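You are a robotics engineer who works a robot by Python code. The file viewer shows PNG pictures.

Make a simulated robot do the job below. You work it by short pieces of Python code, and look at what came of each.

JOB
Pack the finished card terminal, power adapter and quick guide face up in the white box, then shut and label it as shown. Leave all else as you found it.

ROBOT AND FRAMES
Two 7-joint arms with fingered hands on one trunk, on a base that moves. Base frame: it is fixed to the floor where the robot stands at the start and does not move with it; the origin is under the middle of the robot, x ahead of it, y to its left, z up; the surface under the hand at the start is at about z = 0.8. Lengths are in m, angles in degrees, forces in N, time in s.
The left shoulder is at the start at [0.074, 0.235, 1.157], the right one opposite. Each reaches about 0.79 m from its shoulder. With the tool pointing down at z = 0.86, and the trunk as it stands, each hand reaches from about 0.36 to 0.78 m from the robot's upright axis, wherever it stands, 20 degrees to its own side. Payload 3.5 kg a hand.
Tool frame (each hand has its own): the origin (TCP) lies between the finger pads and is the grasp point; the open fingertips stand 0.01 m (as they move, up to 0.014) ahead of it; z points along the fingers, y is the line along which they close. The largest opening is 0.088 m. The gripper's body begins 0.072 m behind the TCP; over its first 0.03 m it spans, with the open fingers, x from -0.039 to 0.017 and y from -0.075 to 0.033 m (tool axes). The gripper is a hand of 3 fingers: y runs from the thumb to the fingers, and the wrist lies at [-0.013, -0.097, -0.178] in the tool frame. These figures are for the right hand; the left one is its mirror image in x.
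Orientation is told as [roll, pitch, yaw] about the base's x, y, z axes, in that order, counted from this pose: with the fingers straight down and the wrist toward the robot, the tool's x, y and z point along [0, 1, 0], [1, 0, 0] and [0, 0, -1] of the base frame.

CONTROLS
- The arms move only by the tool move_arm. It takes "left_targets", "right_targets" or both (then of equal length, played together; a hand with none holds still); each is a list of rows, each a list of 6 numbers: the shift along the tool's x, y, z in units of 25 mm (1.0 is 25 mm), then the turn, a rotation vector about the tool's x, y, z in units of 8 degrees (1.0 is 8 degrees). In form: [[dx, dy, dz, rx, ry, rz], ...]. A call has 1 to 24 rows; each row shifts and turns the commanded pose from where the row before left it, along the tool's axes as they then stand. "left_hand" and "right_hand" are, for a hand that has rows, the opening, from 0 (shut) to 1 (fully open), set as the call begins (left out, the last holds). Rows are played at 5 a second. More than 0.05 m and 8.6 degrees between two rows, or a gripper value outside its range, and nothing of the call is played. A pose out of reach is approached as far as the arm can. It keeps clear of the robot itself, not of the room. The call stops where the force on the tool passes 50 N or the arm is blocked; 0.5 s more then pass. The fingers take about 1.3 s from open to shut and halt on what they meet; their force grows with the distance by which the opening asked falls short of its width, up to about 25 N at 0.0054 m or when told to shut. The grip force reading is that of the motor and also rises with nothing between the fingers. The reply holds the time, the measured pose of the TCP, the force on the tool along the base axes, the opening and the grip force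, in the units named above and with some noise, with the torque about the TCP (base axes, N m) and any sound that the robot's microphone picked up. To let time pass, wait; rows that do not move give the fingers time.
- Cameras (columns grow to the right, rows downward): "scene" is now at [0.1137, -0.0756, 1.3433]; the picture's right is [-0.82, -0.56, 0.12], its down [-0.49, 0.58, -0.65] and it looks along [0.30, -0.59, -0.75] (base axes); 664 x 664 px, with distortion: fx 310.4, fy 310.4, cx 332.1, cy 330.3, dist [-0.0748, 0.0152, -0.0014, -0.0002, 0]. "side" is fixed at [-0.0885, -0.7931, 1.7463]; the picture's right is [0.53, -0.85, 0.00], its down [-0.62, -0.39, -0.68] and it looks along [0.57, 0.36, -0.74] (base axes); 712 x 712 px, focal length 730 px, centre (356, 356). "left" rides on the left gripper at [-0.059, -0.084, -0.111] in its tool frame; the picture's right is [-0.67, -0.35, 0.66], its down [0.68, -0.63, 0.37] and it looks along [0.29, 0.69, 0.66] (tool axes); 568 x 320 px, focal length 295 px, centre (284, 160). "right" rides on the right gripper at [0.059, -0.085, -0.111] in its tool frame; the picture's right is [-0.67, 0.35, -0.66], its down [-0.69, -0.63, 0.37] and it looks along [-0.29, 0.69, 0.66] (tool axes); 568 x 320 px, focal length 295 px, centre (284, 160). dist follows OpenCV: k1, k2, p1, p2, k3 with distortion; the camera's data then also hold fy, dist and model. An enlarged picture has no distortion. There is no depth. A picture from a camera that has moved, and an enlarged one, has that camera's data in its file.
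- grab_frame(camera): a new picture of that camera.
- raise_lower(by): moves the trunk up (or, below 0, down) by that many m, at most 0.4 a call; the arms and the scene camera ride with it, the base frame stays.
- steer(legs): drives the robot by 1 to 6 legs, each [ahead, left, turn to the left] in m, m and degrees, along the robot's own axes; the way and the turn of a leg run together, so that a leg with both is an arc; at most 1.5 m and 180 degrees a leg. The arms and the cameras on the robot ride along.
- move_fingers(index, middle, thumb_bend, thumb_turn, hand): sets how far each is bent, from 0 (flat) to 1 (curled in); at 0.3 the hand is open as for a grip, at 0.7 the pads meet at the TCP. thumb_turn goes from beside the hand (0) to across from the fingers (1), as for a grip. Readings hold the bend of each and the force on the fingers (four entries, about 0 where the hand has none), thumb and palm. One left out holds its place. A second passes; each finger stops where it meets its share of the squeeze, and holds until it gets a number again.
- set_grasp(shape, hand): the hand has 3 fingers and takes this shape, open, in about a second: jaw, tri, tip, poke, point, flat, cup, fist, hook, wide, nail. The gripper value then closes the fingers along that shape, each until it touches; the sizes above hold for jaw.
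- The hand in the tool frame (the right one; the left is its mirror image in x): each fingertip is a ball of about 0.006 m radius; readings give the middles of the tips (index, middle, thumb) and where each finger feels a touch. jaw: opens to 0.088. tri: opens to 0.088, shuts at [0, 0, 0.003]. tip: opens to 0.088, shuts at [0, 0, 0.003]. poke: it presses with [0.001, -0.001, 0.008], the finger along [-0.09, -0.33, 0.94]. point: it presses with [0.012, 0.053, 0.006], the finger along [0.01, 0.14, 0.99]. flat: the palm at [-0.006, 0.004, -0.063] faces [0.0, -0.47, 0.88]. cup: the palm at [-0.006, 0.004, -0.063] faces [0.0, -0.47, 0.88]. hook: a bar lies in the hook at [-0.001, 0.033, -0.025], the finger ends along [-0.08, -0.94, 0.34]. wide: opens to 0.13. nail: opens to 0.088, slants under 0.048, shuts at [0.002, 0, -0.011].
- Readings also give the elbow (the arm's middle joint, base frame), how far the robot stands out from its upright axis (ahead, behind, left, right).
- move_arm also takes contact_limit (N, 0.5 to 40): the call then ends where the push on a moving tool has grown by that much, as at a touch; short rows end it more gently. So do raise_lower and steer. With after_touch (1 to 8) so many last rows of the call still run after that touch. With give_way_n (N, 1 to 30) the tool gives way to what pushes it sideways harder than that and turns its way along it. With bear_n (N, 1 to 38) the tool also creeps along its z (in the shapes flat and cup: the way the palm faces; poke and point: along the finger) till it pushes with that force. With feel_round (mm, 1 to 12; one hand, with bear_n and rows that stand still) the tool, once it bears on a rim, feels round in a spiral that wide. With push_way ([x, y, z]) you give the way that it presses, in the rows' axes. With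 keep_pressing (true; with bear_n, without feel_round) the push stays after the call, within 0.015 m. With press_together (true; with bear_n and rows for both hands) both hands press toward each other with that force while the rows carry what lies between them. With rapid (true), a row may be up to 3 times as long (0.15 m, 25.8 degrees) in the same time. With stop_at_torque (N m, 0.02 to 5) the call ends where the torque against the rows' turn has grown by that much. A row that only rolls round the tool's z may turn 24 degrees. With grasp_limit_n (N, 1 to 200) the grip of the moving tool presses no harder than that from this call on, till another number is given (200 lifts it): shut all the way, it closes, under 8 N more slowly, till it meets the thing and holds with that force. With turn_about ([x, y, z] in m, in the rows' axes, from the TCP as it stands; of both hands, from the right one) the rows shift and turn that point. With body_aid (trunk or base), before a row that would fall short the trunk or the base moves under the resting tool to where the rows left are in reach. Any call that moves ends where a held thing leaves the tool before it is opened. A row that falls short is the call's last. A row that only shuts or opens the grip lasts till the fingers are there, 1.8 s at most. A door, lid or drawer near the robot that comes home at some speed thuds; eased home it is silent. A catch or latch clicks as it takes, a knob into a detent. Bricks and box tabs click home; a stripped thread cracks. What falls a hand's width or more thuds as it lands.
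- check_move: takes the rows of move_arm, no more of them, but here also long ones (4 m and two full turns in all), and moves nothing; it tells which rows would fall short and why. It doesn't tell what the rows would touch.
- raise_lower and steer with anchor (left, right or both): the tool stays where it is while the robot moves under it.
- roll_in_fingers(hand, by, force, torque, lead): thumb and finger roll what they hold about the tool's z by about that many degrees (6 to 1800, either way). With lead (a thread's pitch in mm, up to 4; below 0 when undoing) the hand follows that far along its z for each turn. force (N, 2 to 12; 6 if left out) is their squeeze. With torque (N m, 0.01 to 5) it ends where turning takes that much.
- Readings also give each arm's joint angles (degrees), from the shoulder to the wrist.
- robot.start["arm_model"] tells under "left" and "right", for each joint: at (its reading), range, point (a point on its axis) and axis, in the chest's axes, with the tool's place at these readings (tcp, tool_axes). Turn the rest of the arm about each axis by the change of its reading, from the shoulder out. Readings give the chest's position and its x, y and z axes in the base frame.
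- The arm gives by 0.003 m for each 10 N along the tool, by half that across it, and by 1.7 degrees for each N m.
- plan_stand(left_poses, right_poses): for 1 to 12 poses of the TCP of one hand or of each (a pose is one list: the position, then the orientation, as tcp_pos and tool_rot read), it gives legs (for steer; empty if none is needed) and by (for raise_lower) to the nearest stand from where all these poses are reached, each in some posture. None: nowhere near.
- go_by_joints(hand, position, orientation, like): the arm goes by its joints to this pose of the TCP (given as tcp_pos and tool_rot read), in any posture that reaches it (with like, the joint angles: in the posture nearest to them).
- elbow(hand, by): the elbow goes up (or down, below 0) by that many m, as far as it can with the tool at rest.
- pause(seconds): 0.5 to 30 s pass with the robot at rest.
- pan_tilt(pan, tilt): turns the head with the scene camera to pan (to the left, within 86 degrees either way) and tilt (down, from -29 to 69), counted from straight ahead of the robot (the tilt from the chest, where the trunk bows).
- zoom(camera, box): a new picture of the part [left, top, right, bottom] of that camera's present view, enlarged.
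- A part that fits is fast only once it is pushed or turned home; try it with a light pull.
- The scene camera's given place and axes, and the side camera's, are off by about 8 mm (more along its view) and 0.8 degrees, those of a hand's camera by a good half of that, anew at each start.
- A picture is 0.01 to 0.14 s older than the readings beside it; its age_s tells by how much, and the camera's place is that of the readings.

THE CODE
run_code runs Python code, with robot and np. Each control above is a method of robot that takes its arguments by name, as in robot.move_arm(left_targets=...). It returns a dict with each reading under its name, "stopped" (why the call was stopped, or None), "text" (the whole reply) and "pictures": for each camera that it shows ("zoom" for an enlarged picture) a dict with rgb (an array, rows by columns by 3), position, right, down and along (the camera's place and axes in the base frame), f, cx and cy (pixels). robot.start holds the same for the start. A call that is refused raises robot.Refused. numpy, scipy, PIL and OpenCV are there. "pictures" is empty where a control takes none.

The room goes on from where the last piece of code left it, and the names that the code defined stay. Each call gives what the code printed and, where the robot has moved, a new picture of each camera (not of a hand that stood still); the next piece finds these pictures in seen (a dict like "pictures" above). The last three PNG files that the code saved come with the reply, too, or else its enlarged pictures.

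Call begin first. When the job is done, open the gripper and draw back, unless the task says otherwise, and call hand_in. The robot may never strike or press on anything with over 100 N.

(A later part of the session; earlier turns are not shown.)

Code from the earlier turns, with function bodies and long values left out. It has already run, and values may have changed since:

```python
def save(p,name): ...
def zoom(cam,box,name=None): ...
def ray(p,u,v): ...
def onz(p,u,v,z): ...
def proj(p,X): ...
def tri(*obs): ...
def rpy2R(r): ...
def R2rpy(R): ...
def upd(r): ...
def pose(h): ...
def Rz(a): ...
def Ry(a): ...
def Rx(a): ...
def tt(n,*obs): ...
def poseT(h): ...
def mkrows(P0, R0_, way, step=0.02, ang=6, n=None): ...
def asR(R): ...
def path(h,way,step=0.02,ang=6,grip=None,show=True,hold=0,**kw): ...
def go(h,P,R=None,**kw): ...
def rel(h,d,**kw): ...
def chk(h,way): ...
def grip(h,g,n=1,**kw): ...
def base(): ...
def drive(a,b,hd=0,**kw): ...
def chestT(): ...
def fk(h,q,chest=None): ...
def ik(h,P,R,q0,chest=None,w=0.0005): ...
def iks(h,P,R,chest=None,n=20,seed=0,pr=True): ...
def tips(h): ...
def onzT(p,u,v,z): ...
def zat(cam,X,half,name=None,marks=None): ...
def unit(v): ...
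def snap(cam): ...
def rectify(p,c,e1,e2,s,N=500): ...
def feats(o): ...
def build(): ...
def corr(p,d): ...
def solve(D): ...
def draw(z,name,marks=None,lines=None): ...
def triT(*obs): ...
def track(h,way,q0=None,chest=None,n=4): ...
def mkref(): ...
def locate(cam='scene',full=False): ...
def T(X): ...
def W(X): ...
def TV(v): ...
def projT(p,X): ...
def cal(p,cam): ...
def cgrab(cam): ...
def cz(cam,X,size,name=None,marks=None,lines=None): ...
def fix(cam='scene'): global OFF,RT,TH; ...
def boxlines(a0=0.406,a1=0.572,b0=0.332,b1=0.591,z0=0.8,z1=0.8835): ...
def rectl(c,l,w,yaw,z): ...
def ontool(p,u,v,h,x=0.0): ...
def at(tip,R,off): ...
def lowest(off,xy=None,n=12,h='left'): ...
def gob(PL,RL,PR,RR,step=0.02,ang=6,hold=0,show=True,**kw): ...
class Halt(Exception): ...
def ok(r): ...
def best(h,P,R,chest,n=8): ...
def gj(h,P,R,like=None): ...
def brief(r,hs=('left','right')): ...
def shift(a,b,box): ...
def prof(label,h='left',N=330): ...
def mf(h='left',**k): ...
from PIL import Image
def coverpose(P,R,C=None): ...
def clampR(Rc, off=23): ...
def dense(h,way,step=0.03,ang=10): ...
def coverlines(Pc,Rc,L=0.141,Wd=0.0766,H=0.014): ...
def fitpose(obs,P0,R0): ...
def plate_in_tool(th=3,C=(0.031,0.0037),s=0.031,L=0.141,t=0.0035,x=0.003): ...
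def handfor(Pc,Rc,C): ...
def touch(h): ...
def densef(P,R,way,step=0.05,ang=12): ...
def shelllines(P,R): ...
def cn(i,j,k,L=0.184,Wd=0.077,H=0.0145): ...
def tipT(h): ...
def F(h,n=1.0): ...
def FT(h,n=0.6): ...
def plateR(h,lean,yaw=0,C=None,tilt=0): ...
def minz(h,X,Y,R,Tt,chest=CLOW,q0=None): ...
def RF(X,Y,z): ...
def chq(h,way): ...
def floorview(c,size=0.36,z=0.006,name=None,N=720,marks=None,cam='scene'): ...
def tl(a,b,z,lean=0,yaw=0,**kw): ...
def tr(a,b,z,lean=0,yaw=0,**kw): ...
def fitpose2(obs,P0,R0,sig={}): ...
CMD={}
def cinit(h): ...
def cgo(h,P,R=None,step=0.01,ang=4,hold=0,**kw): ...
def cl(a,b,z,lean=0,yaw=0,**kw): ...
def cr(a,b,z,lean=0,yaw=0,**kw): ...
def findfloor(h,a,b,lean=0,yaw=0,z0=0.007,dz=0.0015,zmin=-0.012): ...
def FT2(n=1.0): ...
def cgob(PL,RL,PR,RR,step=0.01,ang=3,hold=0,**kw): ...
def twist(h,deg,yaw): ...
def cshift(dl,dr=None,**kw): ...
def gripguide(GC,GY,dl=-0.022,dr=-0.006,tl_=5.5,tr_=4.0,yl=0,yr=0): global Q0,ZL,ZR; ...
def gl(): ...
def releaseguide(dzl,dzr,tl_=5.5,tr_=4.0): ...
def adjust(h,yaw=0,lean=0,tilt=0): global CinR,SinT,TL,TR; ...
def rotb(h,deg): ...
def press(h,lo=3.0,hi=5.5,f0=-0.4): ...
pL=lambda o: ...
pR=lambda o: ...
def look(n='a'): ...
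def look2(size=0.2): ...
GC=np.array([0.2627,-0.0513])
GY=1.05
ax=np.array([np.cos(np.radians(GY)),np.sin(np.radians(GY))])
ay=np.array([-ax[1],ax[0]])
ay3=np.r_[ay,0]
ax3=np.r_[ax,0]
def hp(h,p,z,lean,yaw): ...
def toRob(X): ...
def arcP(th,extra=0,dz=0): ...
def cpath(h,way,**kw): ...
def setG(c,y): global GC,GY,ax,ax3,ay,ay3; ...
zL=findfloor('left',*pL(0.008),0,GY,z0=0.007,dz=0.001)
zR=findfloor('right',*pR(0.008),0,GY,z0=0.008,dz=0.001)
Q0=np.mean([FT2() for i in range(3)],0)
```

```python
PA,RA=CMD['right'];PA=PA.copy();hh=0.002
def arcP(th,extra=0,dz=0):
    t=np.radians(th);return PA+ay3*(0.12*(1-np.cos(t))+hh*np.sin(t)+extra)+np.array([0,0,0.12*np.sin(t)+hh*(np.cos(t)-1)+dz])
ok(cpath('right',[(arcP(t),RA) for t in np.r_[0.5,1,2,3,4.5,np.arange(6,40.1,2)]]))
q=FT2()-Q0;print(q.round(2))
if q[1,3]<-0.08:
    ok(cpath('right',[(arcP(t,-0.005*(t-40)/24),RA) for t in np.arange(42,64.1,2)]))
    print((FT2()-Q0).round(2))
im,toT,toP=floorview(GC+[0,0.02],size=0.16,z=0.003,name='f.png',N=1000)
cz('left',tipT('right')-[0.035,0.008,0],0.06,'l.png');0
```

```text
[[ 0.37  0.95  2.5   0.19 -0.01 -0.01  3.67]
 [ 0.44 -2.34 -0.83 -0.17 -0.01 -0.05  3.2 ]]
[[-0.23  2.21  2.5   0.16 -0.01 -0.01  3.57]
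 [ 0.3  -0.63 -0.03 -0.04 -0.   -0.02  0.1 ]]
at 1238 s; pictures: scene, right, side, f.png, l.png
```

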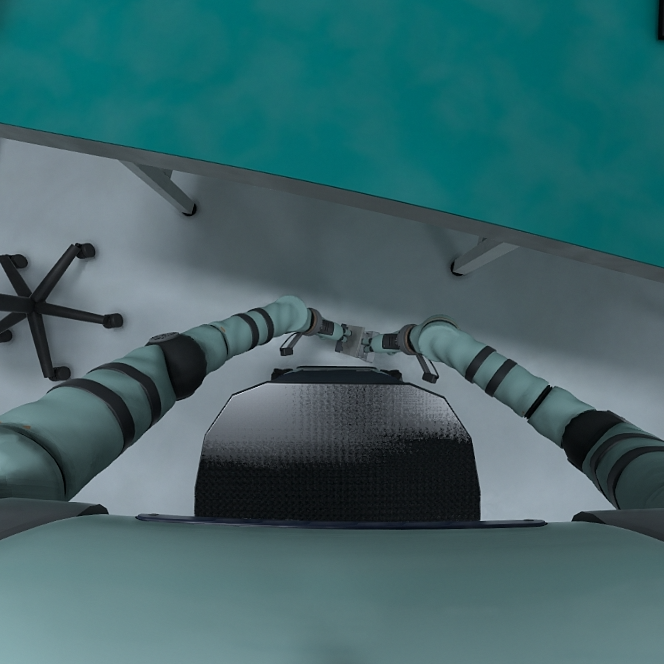

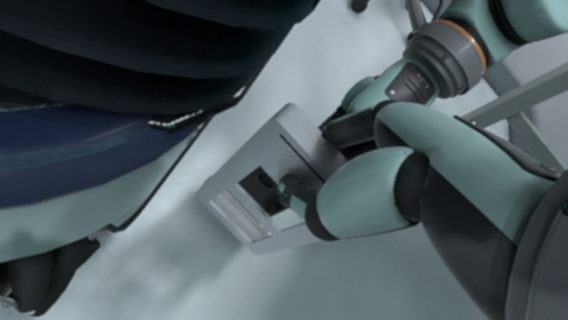

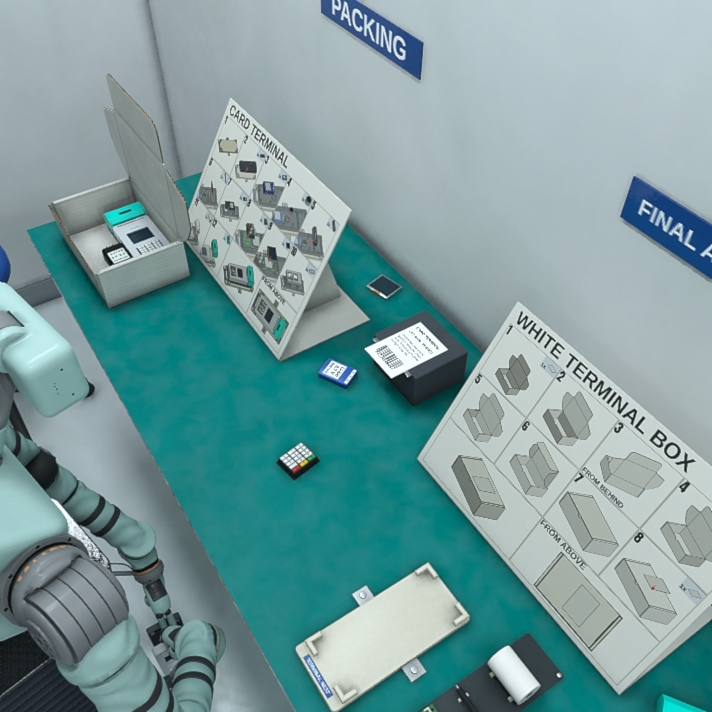

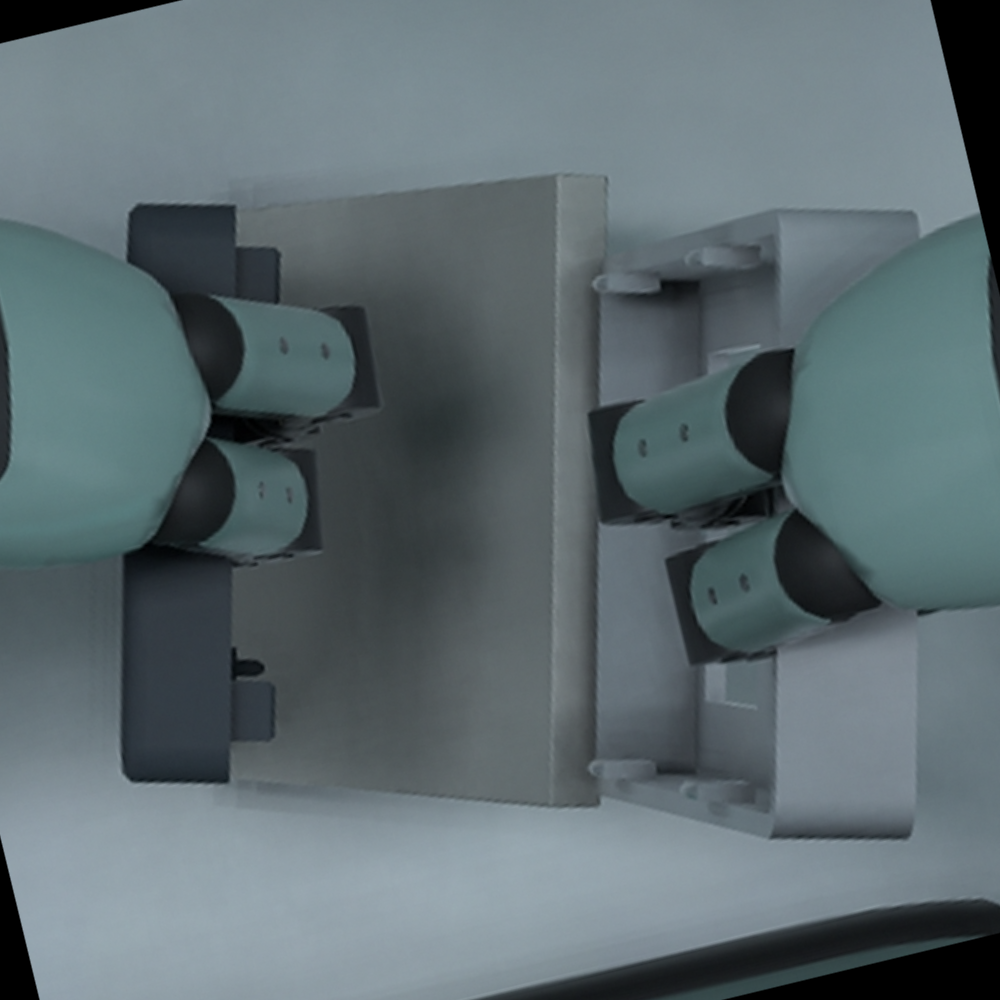

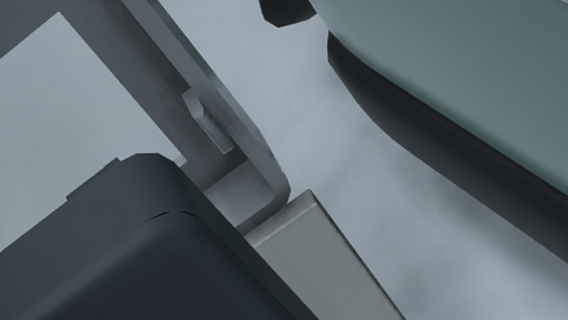

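```python
ok(cgo('right',arcP(64,0.001,-0.0005),step=0.002));print((FT2()-Q0).round(2))
ok(cpath('right',[(arcP(t,0.001,-0.0005),RA) for t in (65,66,67,68)]))
q=FT2()-Q0;print(q.round(2))
if q[1,2]>1.2:
    ok(cgo('left',CMD['left'][0]+[0,0,0.0012]))
    ok(cgo('left',*twist('left',-4.8,GY),ang=1))
    ok(cgo('left',CMD['left'][0]+[0,0.008,0.003],step=0.003))
    foot=-0.0013+0.001
    cl(0.259,foot+0.014,0.042,-3,GY+2,step=0.005)
    cl(0.260,foot+0.018,0.042,-20,GY+2,step=0.005,ang=2)
    print((FT2()-Q0).round(2),tipT('left'))
im,toT,toP=floorview(GC+[0,0.05],size=0.2,z=0.003,name='f.png',N=1000)
```

```text
[[-0.52  1.19  1.8   0.18 -0.02  0.01  3.67]
 [ 0.58 -1.94  4.87 -0.1   0.07 -0.03  3.6 ]]
[[ 0.23  0.99  1.6   0.17  0.01 -0.05  3.57]
 [-0.36 -2.05  6.37  0.    0.09 -0.01  3.4 ]]
[[-0.25 -0.56  0.1   0.05  0.01  0.02 -0.13]
 [ 0.45 -1.67  5.67  0.    0.05 -0.01  2.5 ]] [0.2599 0.0165 0.0435]
at 1250 s; pictures: scene, right, left, side, f.png
```

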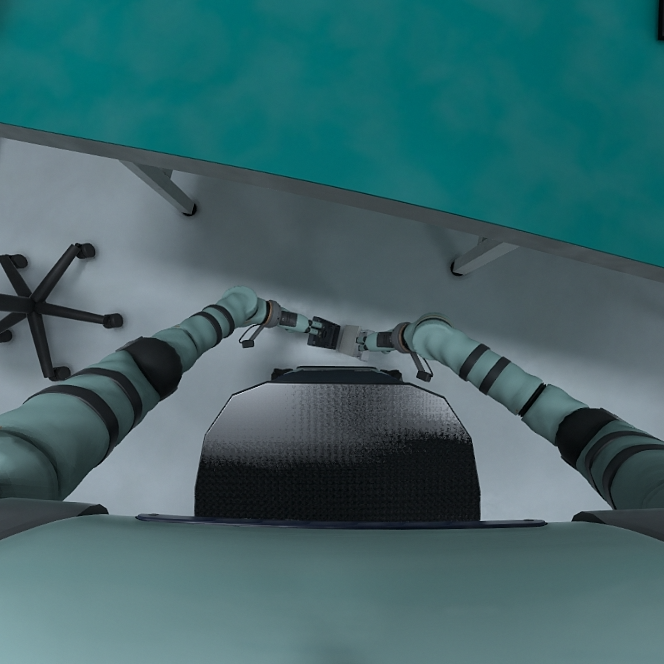

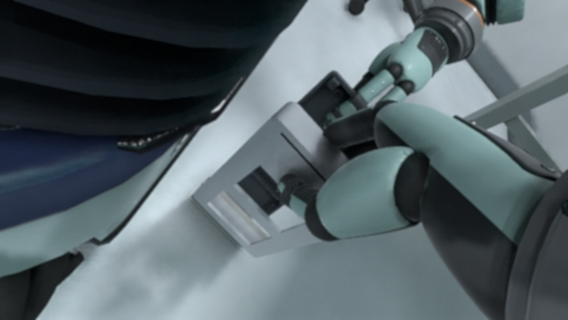

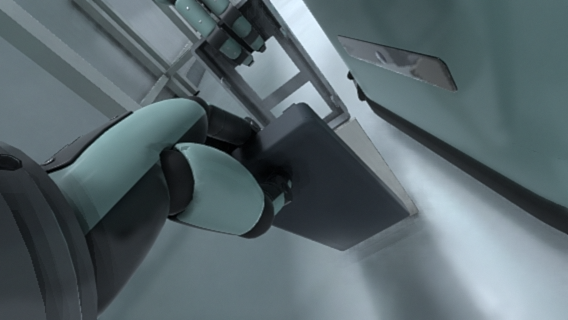

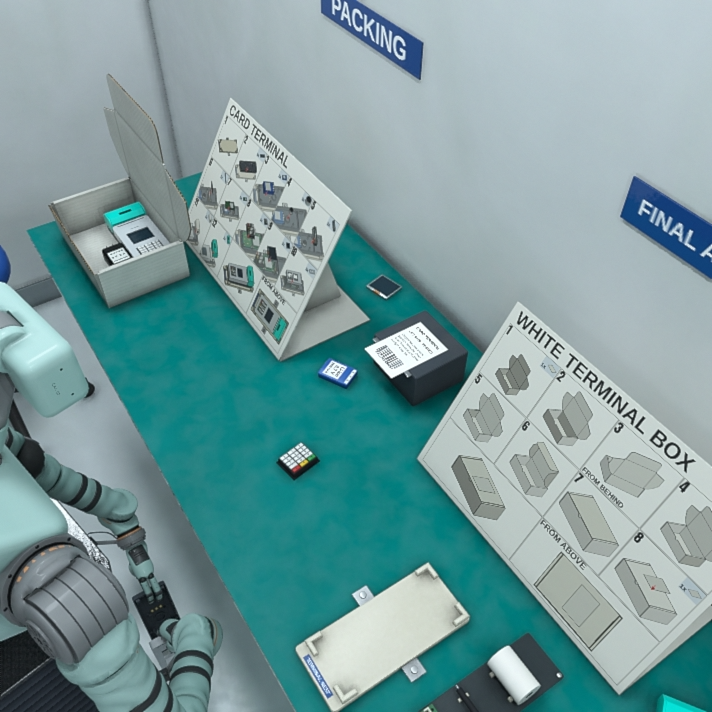

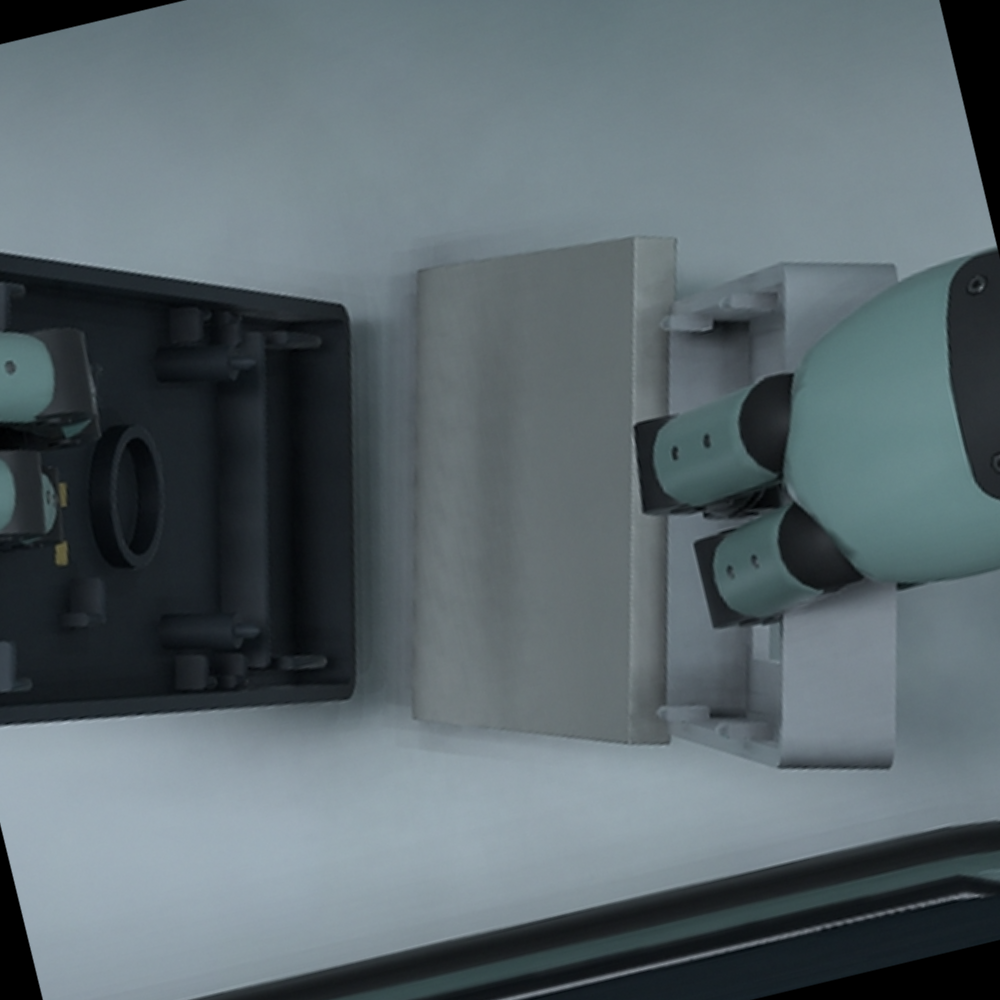

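```python
way=[(arcP(t,0.001-0.008*(t-68)/33,-0.0005),RA) for t in np.linspace(68,101,25)[1:]]
pw=(RA.T@np.array([0,0,-1.])).round(4).tolist()
r=cpath('right',way,bear_n=4.5,push_way=pw);print(r['stopped'],r['text'][-400:])
print(poseT('right')[0]-CMD['right'][0]);cinit('right')
print((FT2()-Q0).round(2),tipT('right'))
im,toT,toP=floorview(GC+[0,0.07],size=0.2,z=0.003,name='f.png',N=1000)
```

```text
None  0.5662]
right joints allow a turn about the tool's z of: [30.0, -100.0]
trunk travel left (down, up): [0.0, 0.455]
robot x, y, heading: [-0.0623, -0.0254, -12.2]
stands out: [0.432, 0.252, 0.338, 0.385]
chest position: [0.064, -0.0522, 0.8823]
chest axes: [[0.8364, -0.1828, -0.5168], [0.2135, 0.9769, 0.0], [0.5048, -0.1103, 0.8561]]
head pan, tilt: [0.1, 58.0]
stops so far: 1, the hardest at 51 N
[-0.0024 -0.0007 -0.0125]
[[ 0.6   1.39 -0.7   0.02 -0.    0.01  0.97]
 [ 0.26 -0.54 -0.13 -0.07  0.02 -0.02  0.8 ]] [0.2563 0.0249 0.1079]
at 1256 s; pictures: scene, right, side, f.png
```

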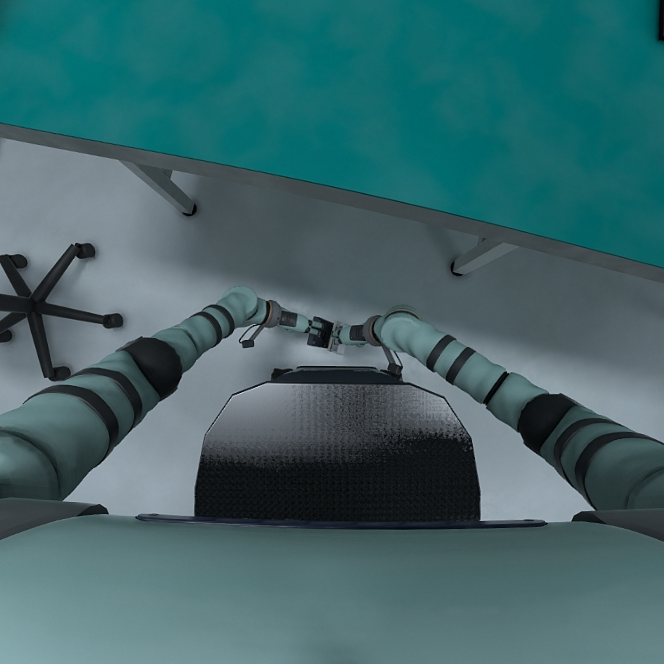

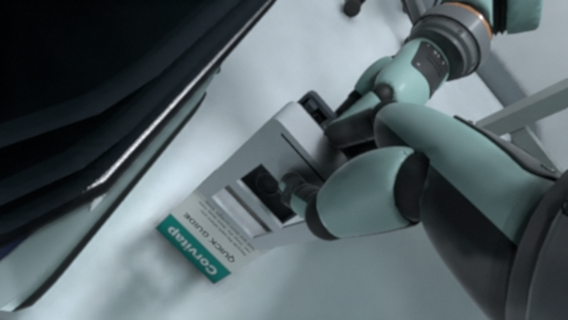

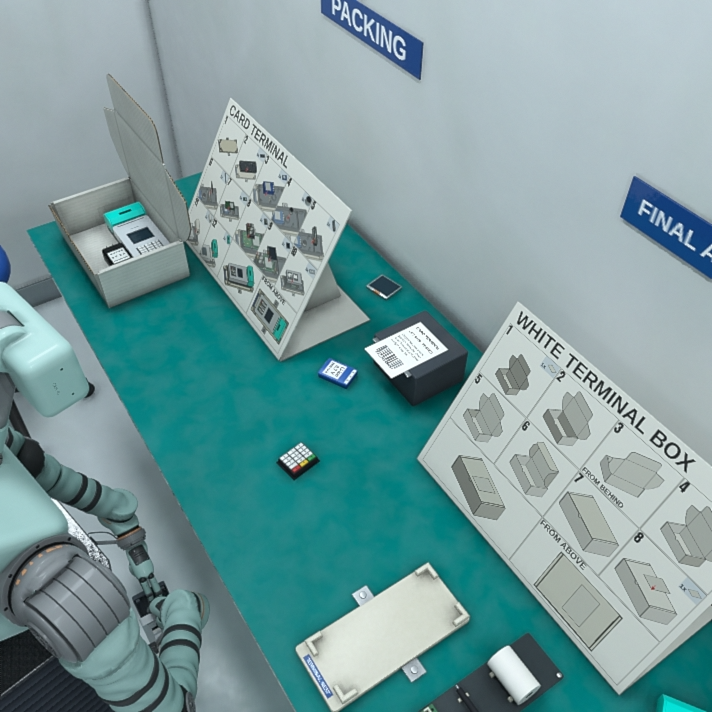

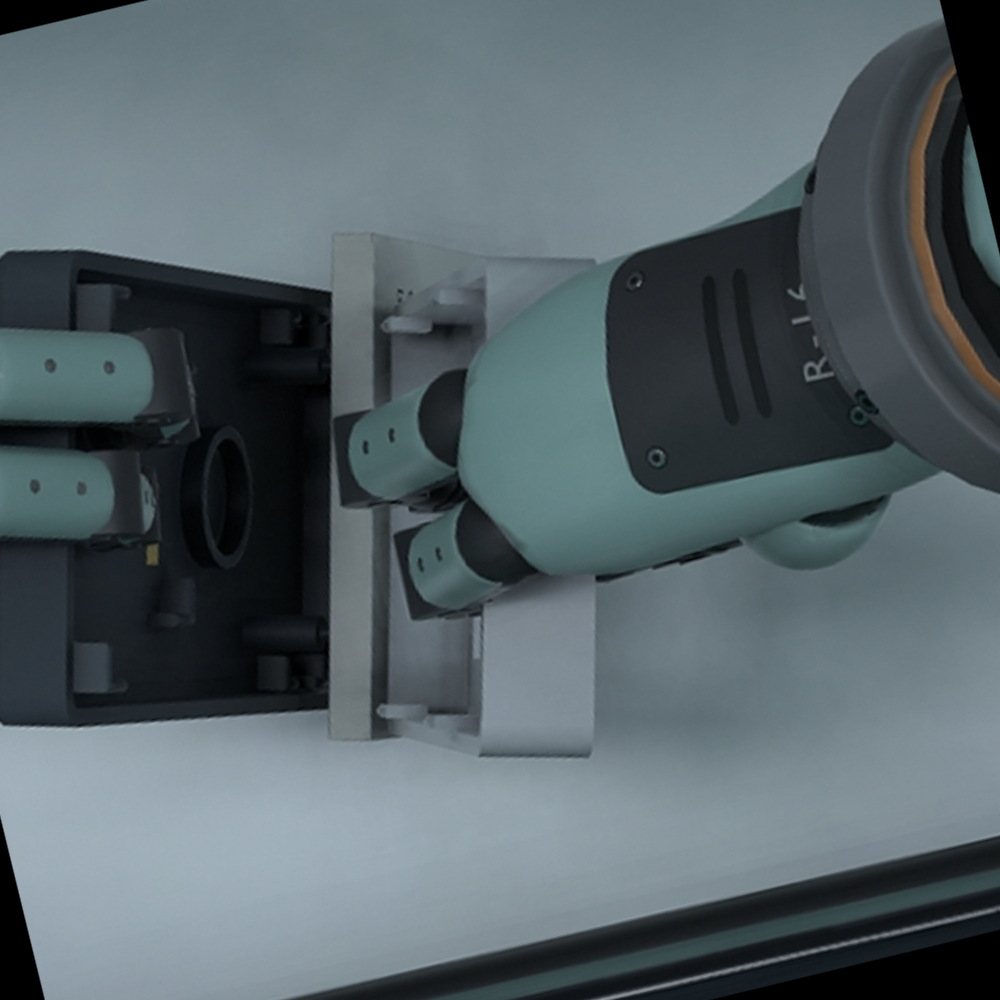

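```python
ok(cgo('right',CMD['right'][0]+[0.003,-0.012,0],step=0.003))
ok(cgo('right',CMD['right'][0]+[0.002,-0.010,-0.034],step=0.005))
Q0=np.mean([FT2() for i in range(2)],0);print(Q0.round(2),tipT('right'))
im,toT,toP=floorview(GC+[0,0.07],size=0.2,z=0.003,name='f0.png',N=1000)
ok(cgo('right',CMD['right'][0]+[0,0.008,0],step=0.002));print((FT2()-Q0).round(2))
for i in range(6):
    ok(cgob(*twist('left',1.0,GY),*twist('right',1.5,GY),ang=1))
    q=FT2()-Q0;print(q.round(2))
    if q[1,3]<-0.17: break
im,toT,toP=floorview(GC+[0,0.07],size=0.2,z=0.003,name='f.png',N=1000)
cz('left',np.r_[GC+[0,0.08],0.06],0.2,'l.png');0
```

```text
[[-0.09 -0.04 -1.35  0.06  0.01  0.    8.9 ]
 [-0.35 -0.44 -0.35 -0.02  0.01  0.02 10.4 ]] [0.2629 0.0031 0.0731]
[[ 0.68  0.43  0.55 -0.03 -0.03  0.    0.1 ]
 [ 0.85  1.01  0.45  0.01 -0.01  0.    0.1 ]]
[[ 0.14  0.4   0.65 -0.   -0.01 -0.01  0.3 ]
 [ 1.29  0.55 -0.85 -0.03  0.   -0.03  0.4 ]]
[[-0.44  0.46  0.15  0.01 -0.02  0.    0.6 ]
 [ 0.26  0.4   0.35 -0.05 -0.04  0.01  0.8 ]]
[[ 0.83  1.05  0.65  0.1  -0.01  0.    2.4 ]
 [ 0.56 -0.01 -0.45 -0.08 -0.01 -0.04  1.3 ]]
[[ 0.26  1.34  0.55  0.13  0.01  0.04  3.1 ]
 [-0.15 -1.79  0.75 -0.15  0.    0.    1.7 ]]
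[[ 0.61  1.28  0.45  0.12 -0.02  0.04  3.5 ]
 [ 0.44 -1.4   0.25 -0.18 -0.03 -0.03  2.1 ]]
at 1273 s; pictures: scene, right, left, side, f0.png, f.png, l.png
```

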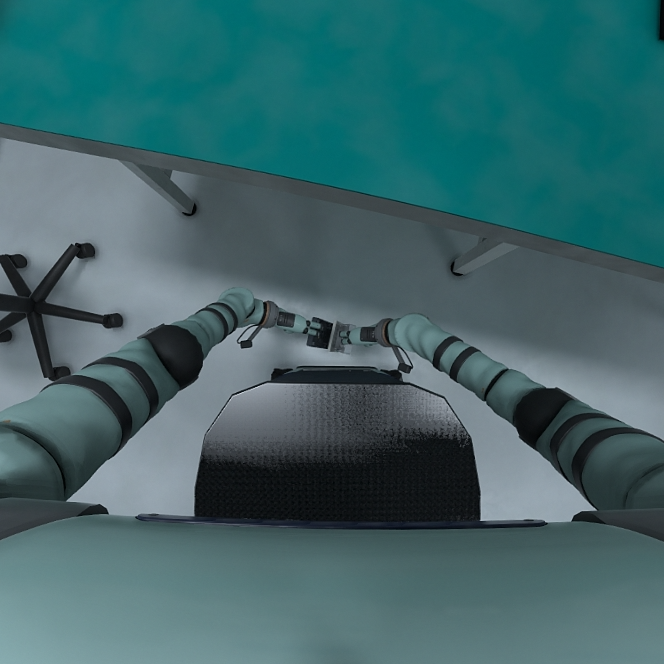

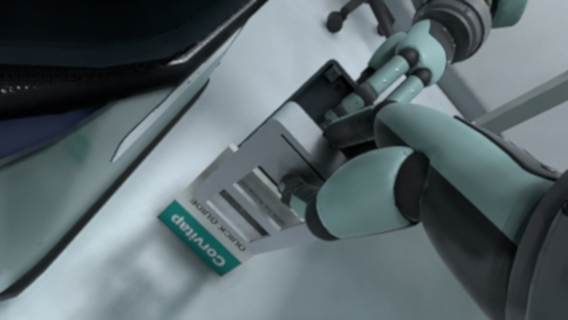

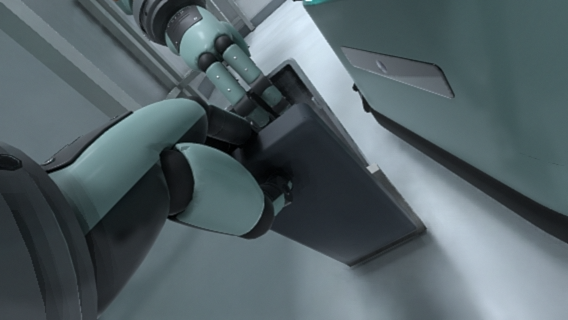

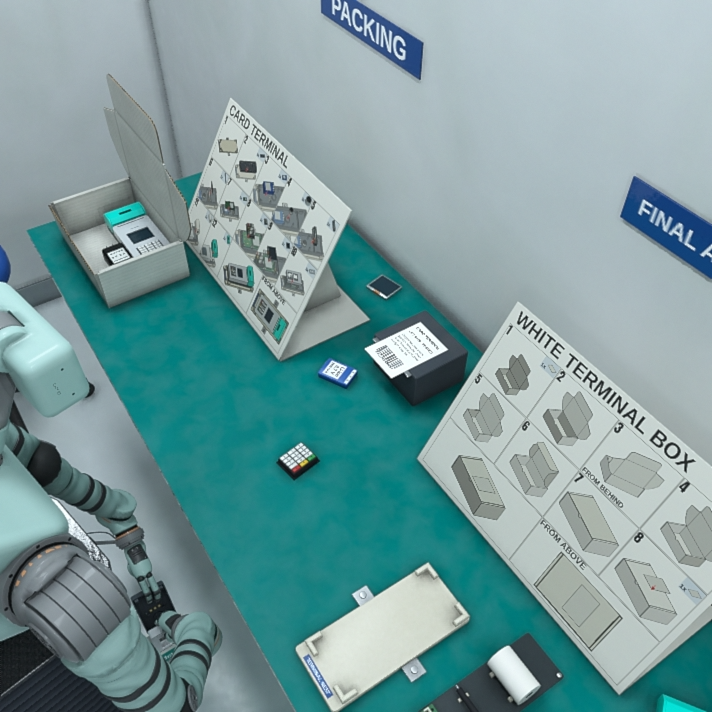

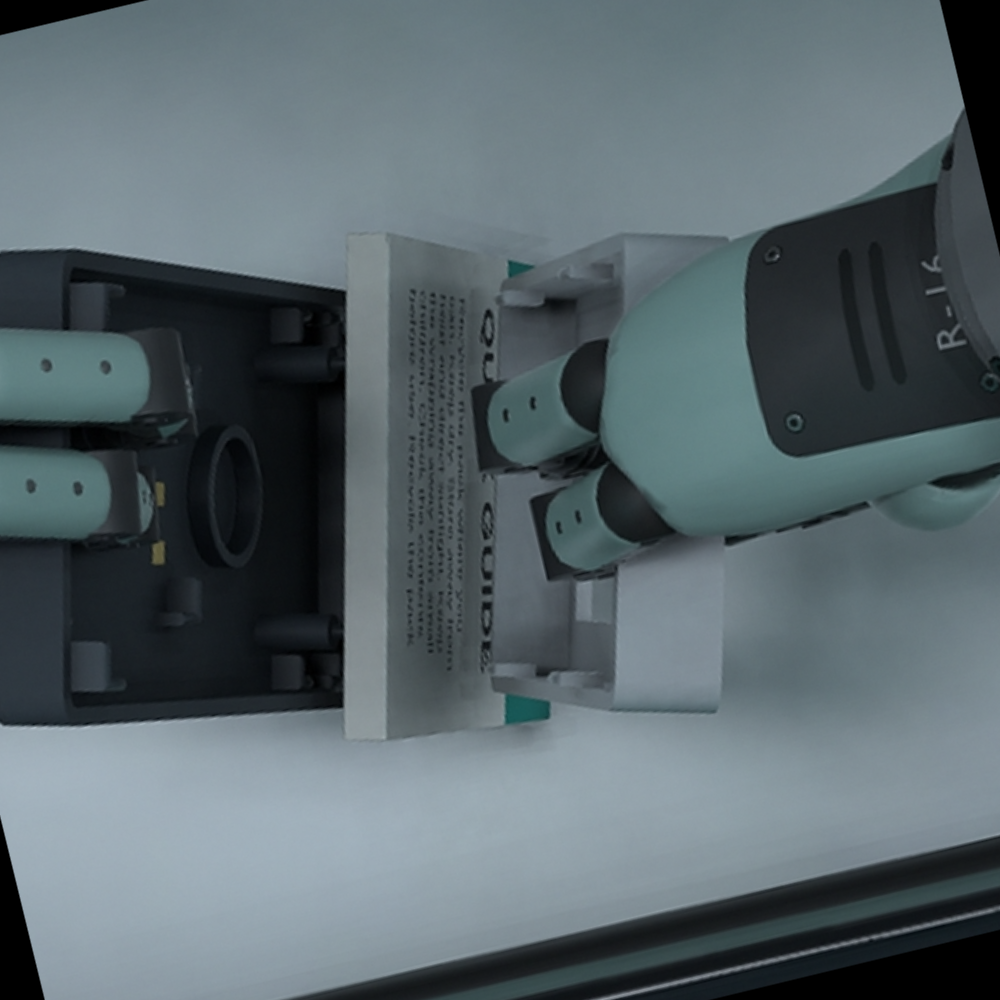

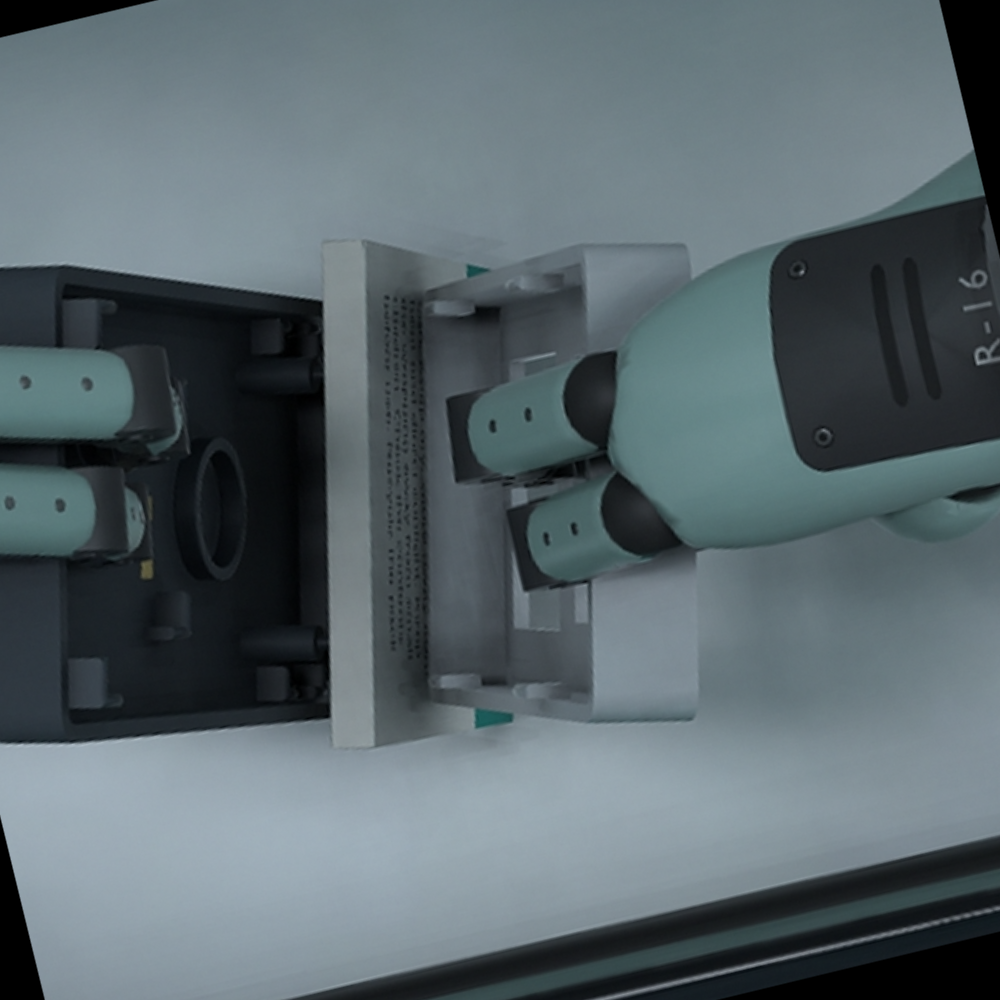

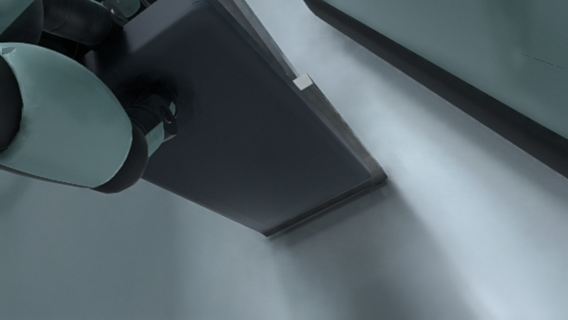

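```python
def rz(name): 
    z=zoom('right',[130,120,330,310]);Image.fromarray(np.asarray(z['rgb']).astype(np.uint8)).save(name);return np.asarray(z['rgb'])
a0=rz('r0.png')
ok(cshift(np.array([0,0,0.03]),step=0.003));print((FT2()-Q0).round(2))
a1=rz('r1.png')
print((FT2(5)-Q0).round(2))
a2=rz('r2.png')
```

```text
[[ 0.93  1.54  0.65  0.18 -0.01  0.01  3.8 ]
 [ 0.28 -0.59  0.35 -0.16 -0.03 -0.04  2.1 ]]
[[ 0.53  1.46  0.65  0.15 -0.01  0.    3.7 ]
 [-0.53 -0.52 -0.25 -0.14 -0.   -0.03  2.  ]]
at 1282 s; pictures: scene, right, left, side, r0.png, r1.png, r2.png
```

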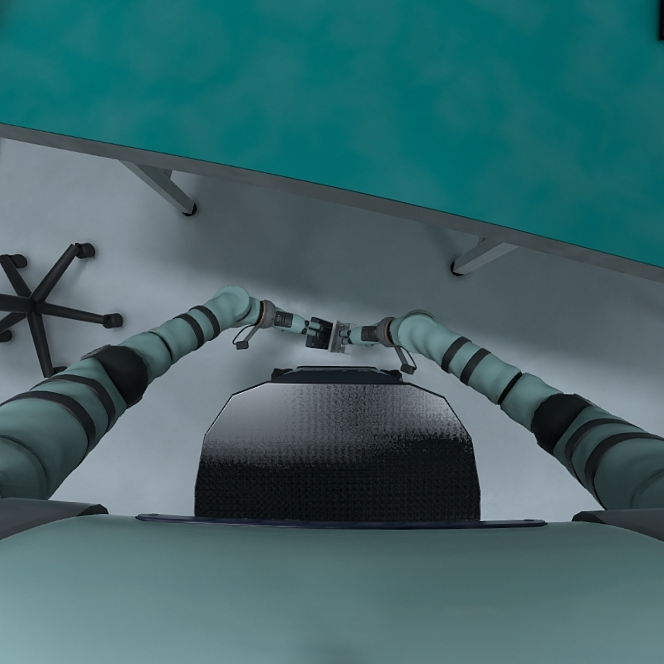

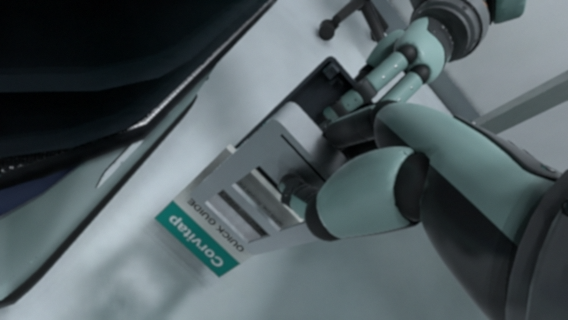

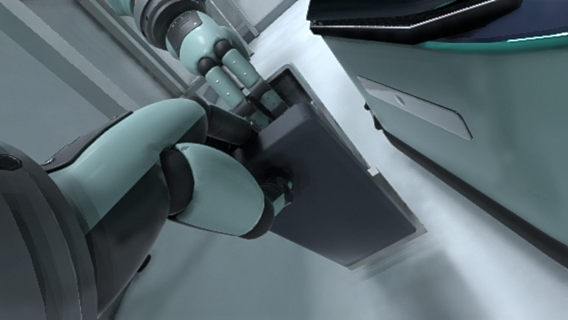

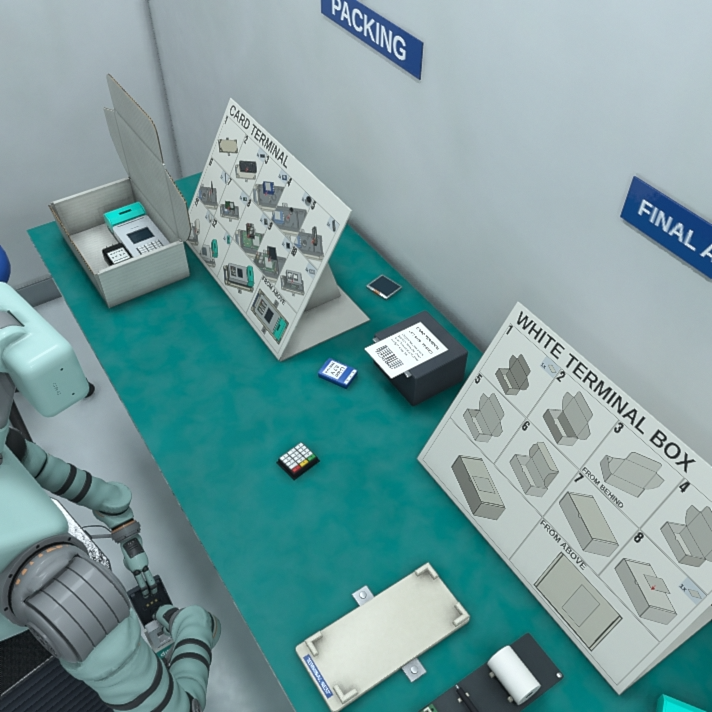

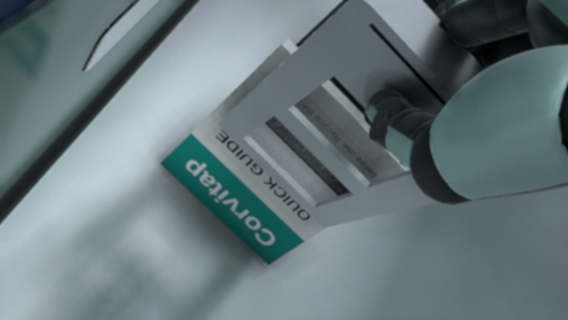

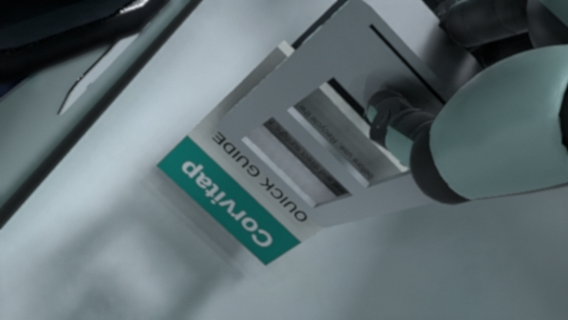

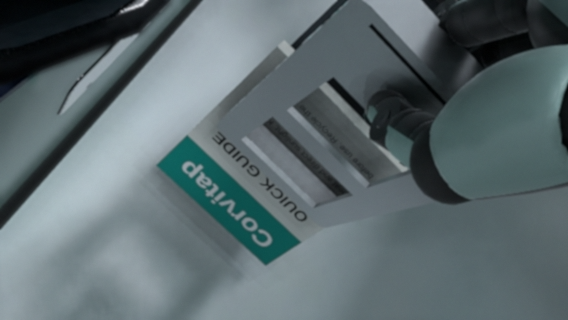

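```python
def chk2(dl_,step=0.05):
    out=[]
    for h in ('left','right'):
        P,R=CMD[h];way=[(P+np.array(d),R) for d in dl_]
        P0,R0=poseT(h);rows=mkrows(P0,R0,way,step,25)
        r=robot.check_move(**{h+'_targets':rows[:24]});out.append((r['text'] if isinstance(r,dict) else r).split('\n')[0][:260])
    print(out[0]);print(out[1])
chk2([[0.03,0.007,0.1],[0.06,0.014,0.25],[0.1,0.02,0.4],[0.12,0.02,0.55]])
print(CMD['left'][0],CMD['right'][0])
```

```text
every row is in reach
every row is in reach
[0.259  0.0997 0.2005] [ 0.2633 -0.0307  0.2091]
at 1282 s; pictures: scene, side
```

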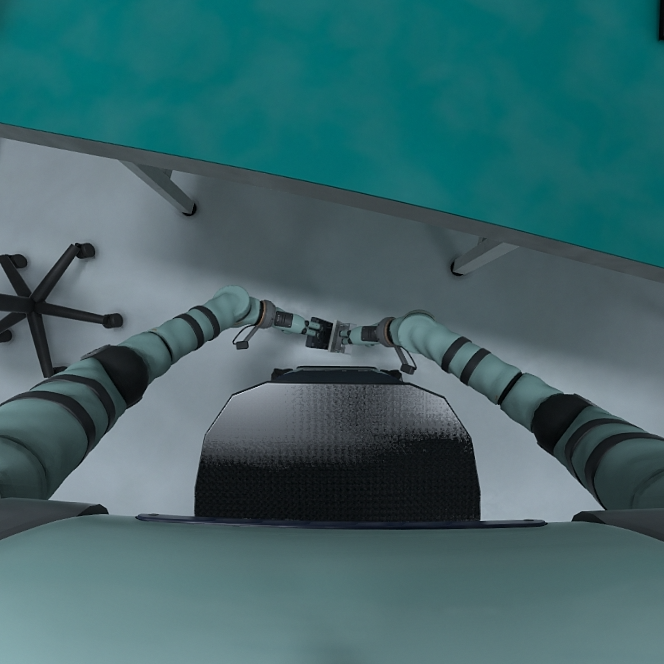

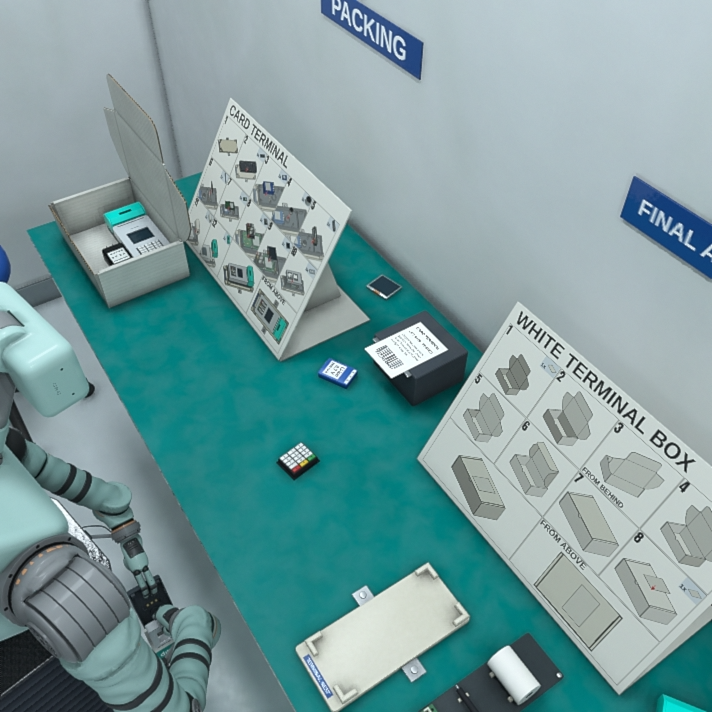

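```python
def held():
    q=FT2(0.6)-Q0;print('squeeze',q[:,3].round(2),q[:,6].round(1),'F',q[:,:3].round(1).tolist());return q[0,6]>1.2 and q[1,6]>0.8
ok(cgob(*twist('left',0.7,GY),*twist('right',0.7,GY),ang=1))
ok(cshift(np.array([0.05,0.0,0.06]),step=0.005));print(held())
rz('r1.png')
if held():
    drive(-0.24,-0.075,13.0);cinit('left');cinit('right');print(held())
    rz('r2.png')
```

```text
squeeze [ 0.16 -0.12] [4.1 2. ] F [[0.7, 1.4, 1.1], [-0.1, -1.0, -0.2]]
True
squeeze [ 0.19 -0.19] [4.1 2. ] F [[0.8, 0.8, 0.5], [1.6, -1.0, 0.4]]
base (array([-0.2434, -0.0771]), np.float64(12.807597238322865)) [0.481, 0.252, 0.424, 0.437]
t=1288.8 stopped=None
 l T[0.1097 0.0719 0.2639] rpyT[ -9.3 -20.1 -80.5] F_T[-0.6  1.7 -1. ] gap 0.0003 gf 12.0 ff [11.2, 0.0, 0.1, 0.1, 12.9, 0.0] J[ 45  32 -58  64 132 -52 -93]
 r T[ 0.1178 -0.0582  0.2728] rpyT[ 5.4 -3.7 98. ] F_T[-0.7 -1.6 -0.2] gap 0.0012 gf 12.0 ff [9.2, 1.6, 0.0, 0.0, 12.5, 0.1] J[ 32  31 -47  86  74 -47 -47]
squeeze [ 0.18 -0.16] [4.1 2.1] F [[0.1, 1.7, -0.0], [0.7, -2.0, 0.3]]
True
at 1289 s; pictures: scene, right, left, side, r1.png, r2.png
```

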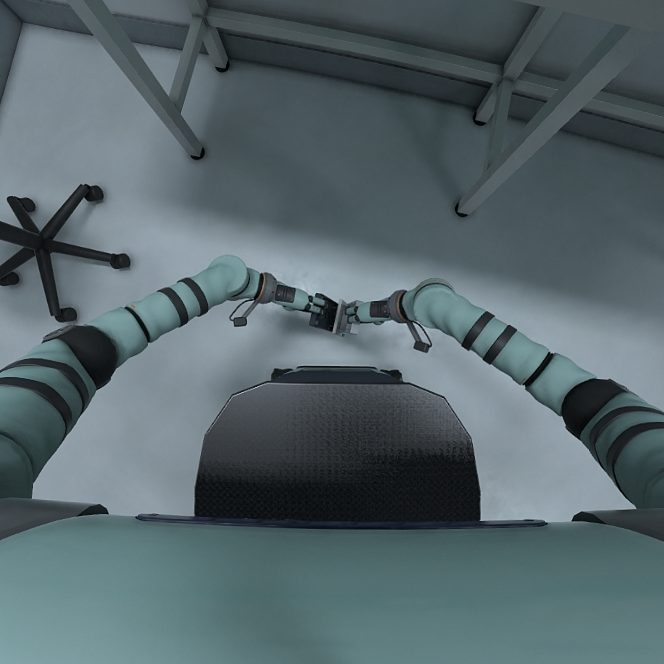

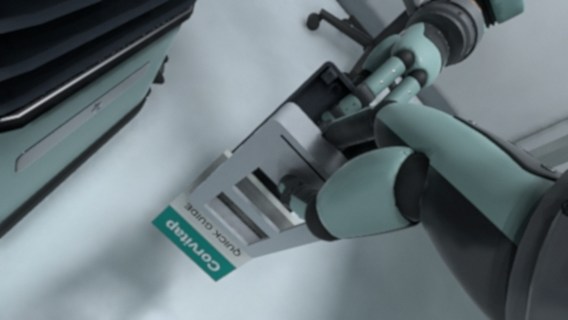

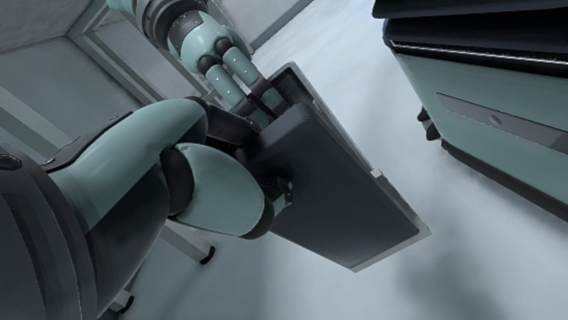

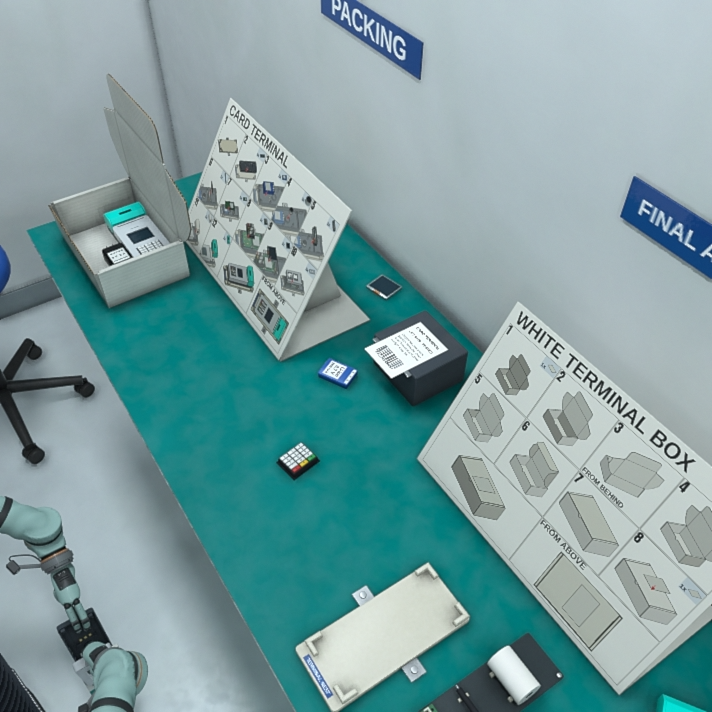

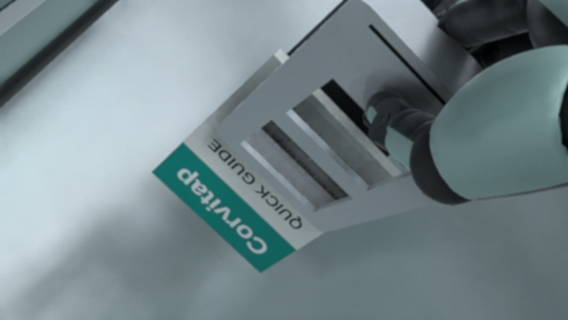

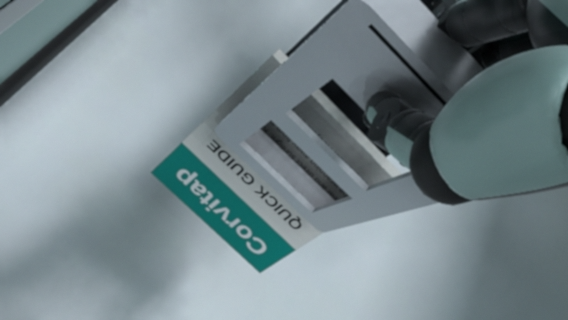

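```python
tr=tipT('right');tl=tipT('left');print(tr,tl)
im,toT,toP=floorview(tr[:2],size=0.16,z=tr[2]-0.003,name='f.png',N=800,marks=[tr,tl])
print(T(cgrab('scene')['position']))
```

```text
[ 0.1164 -0.0013  0.1719] [ 0.1109 -0.0208  0.1405]
[ 0.0571 -0.0033  0.9933]
at 1289 s; pictures: f.png
```

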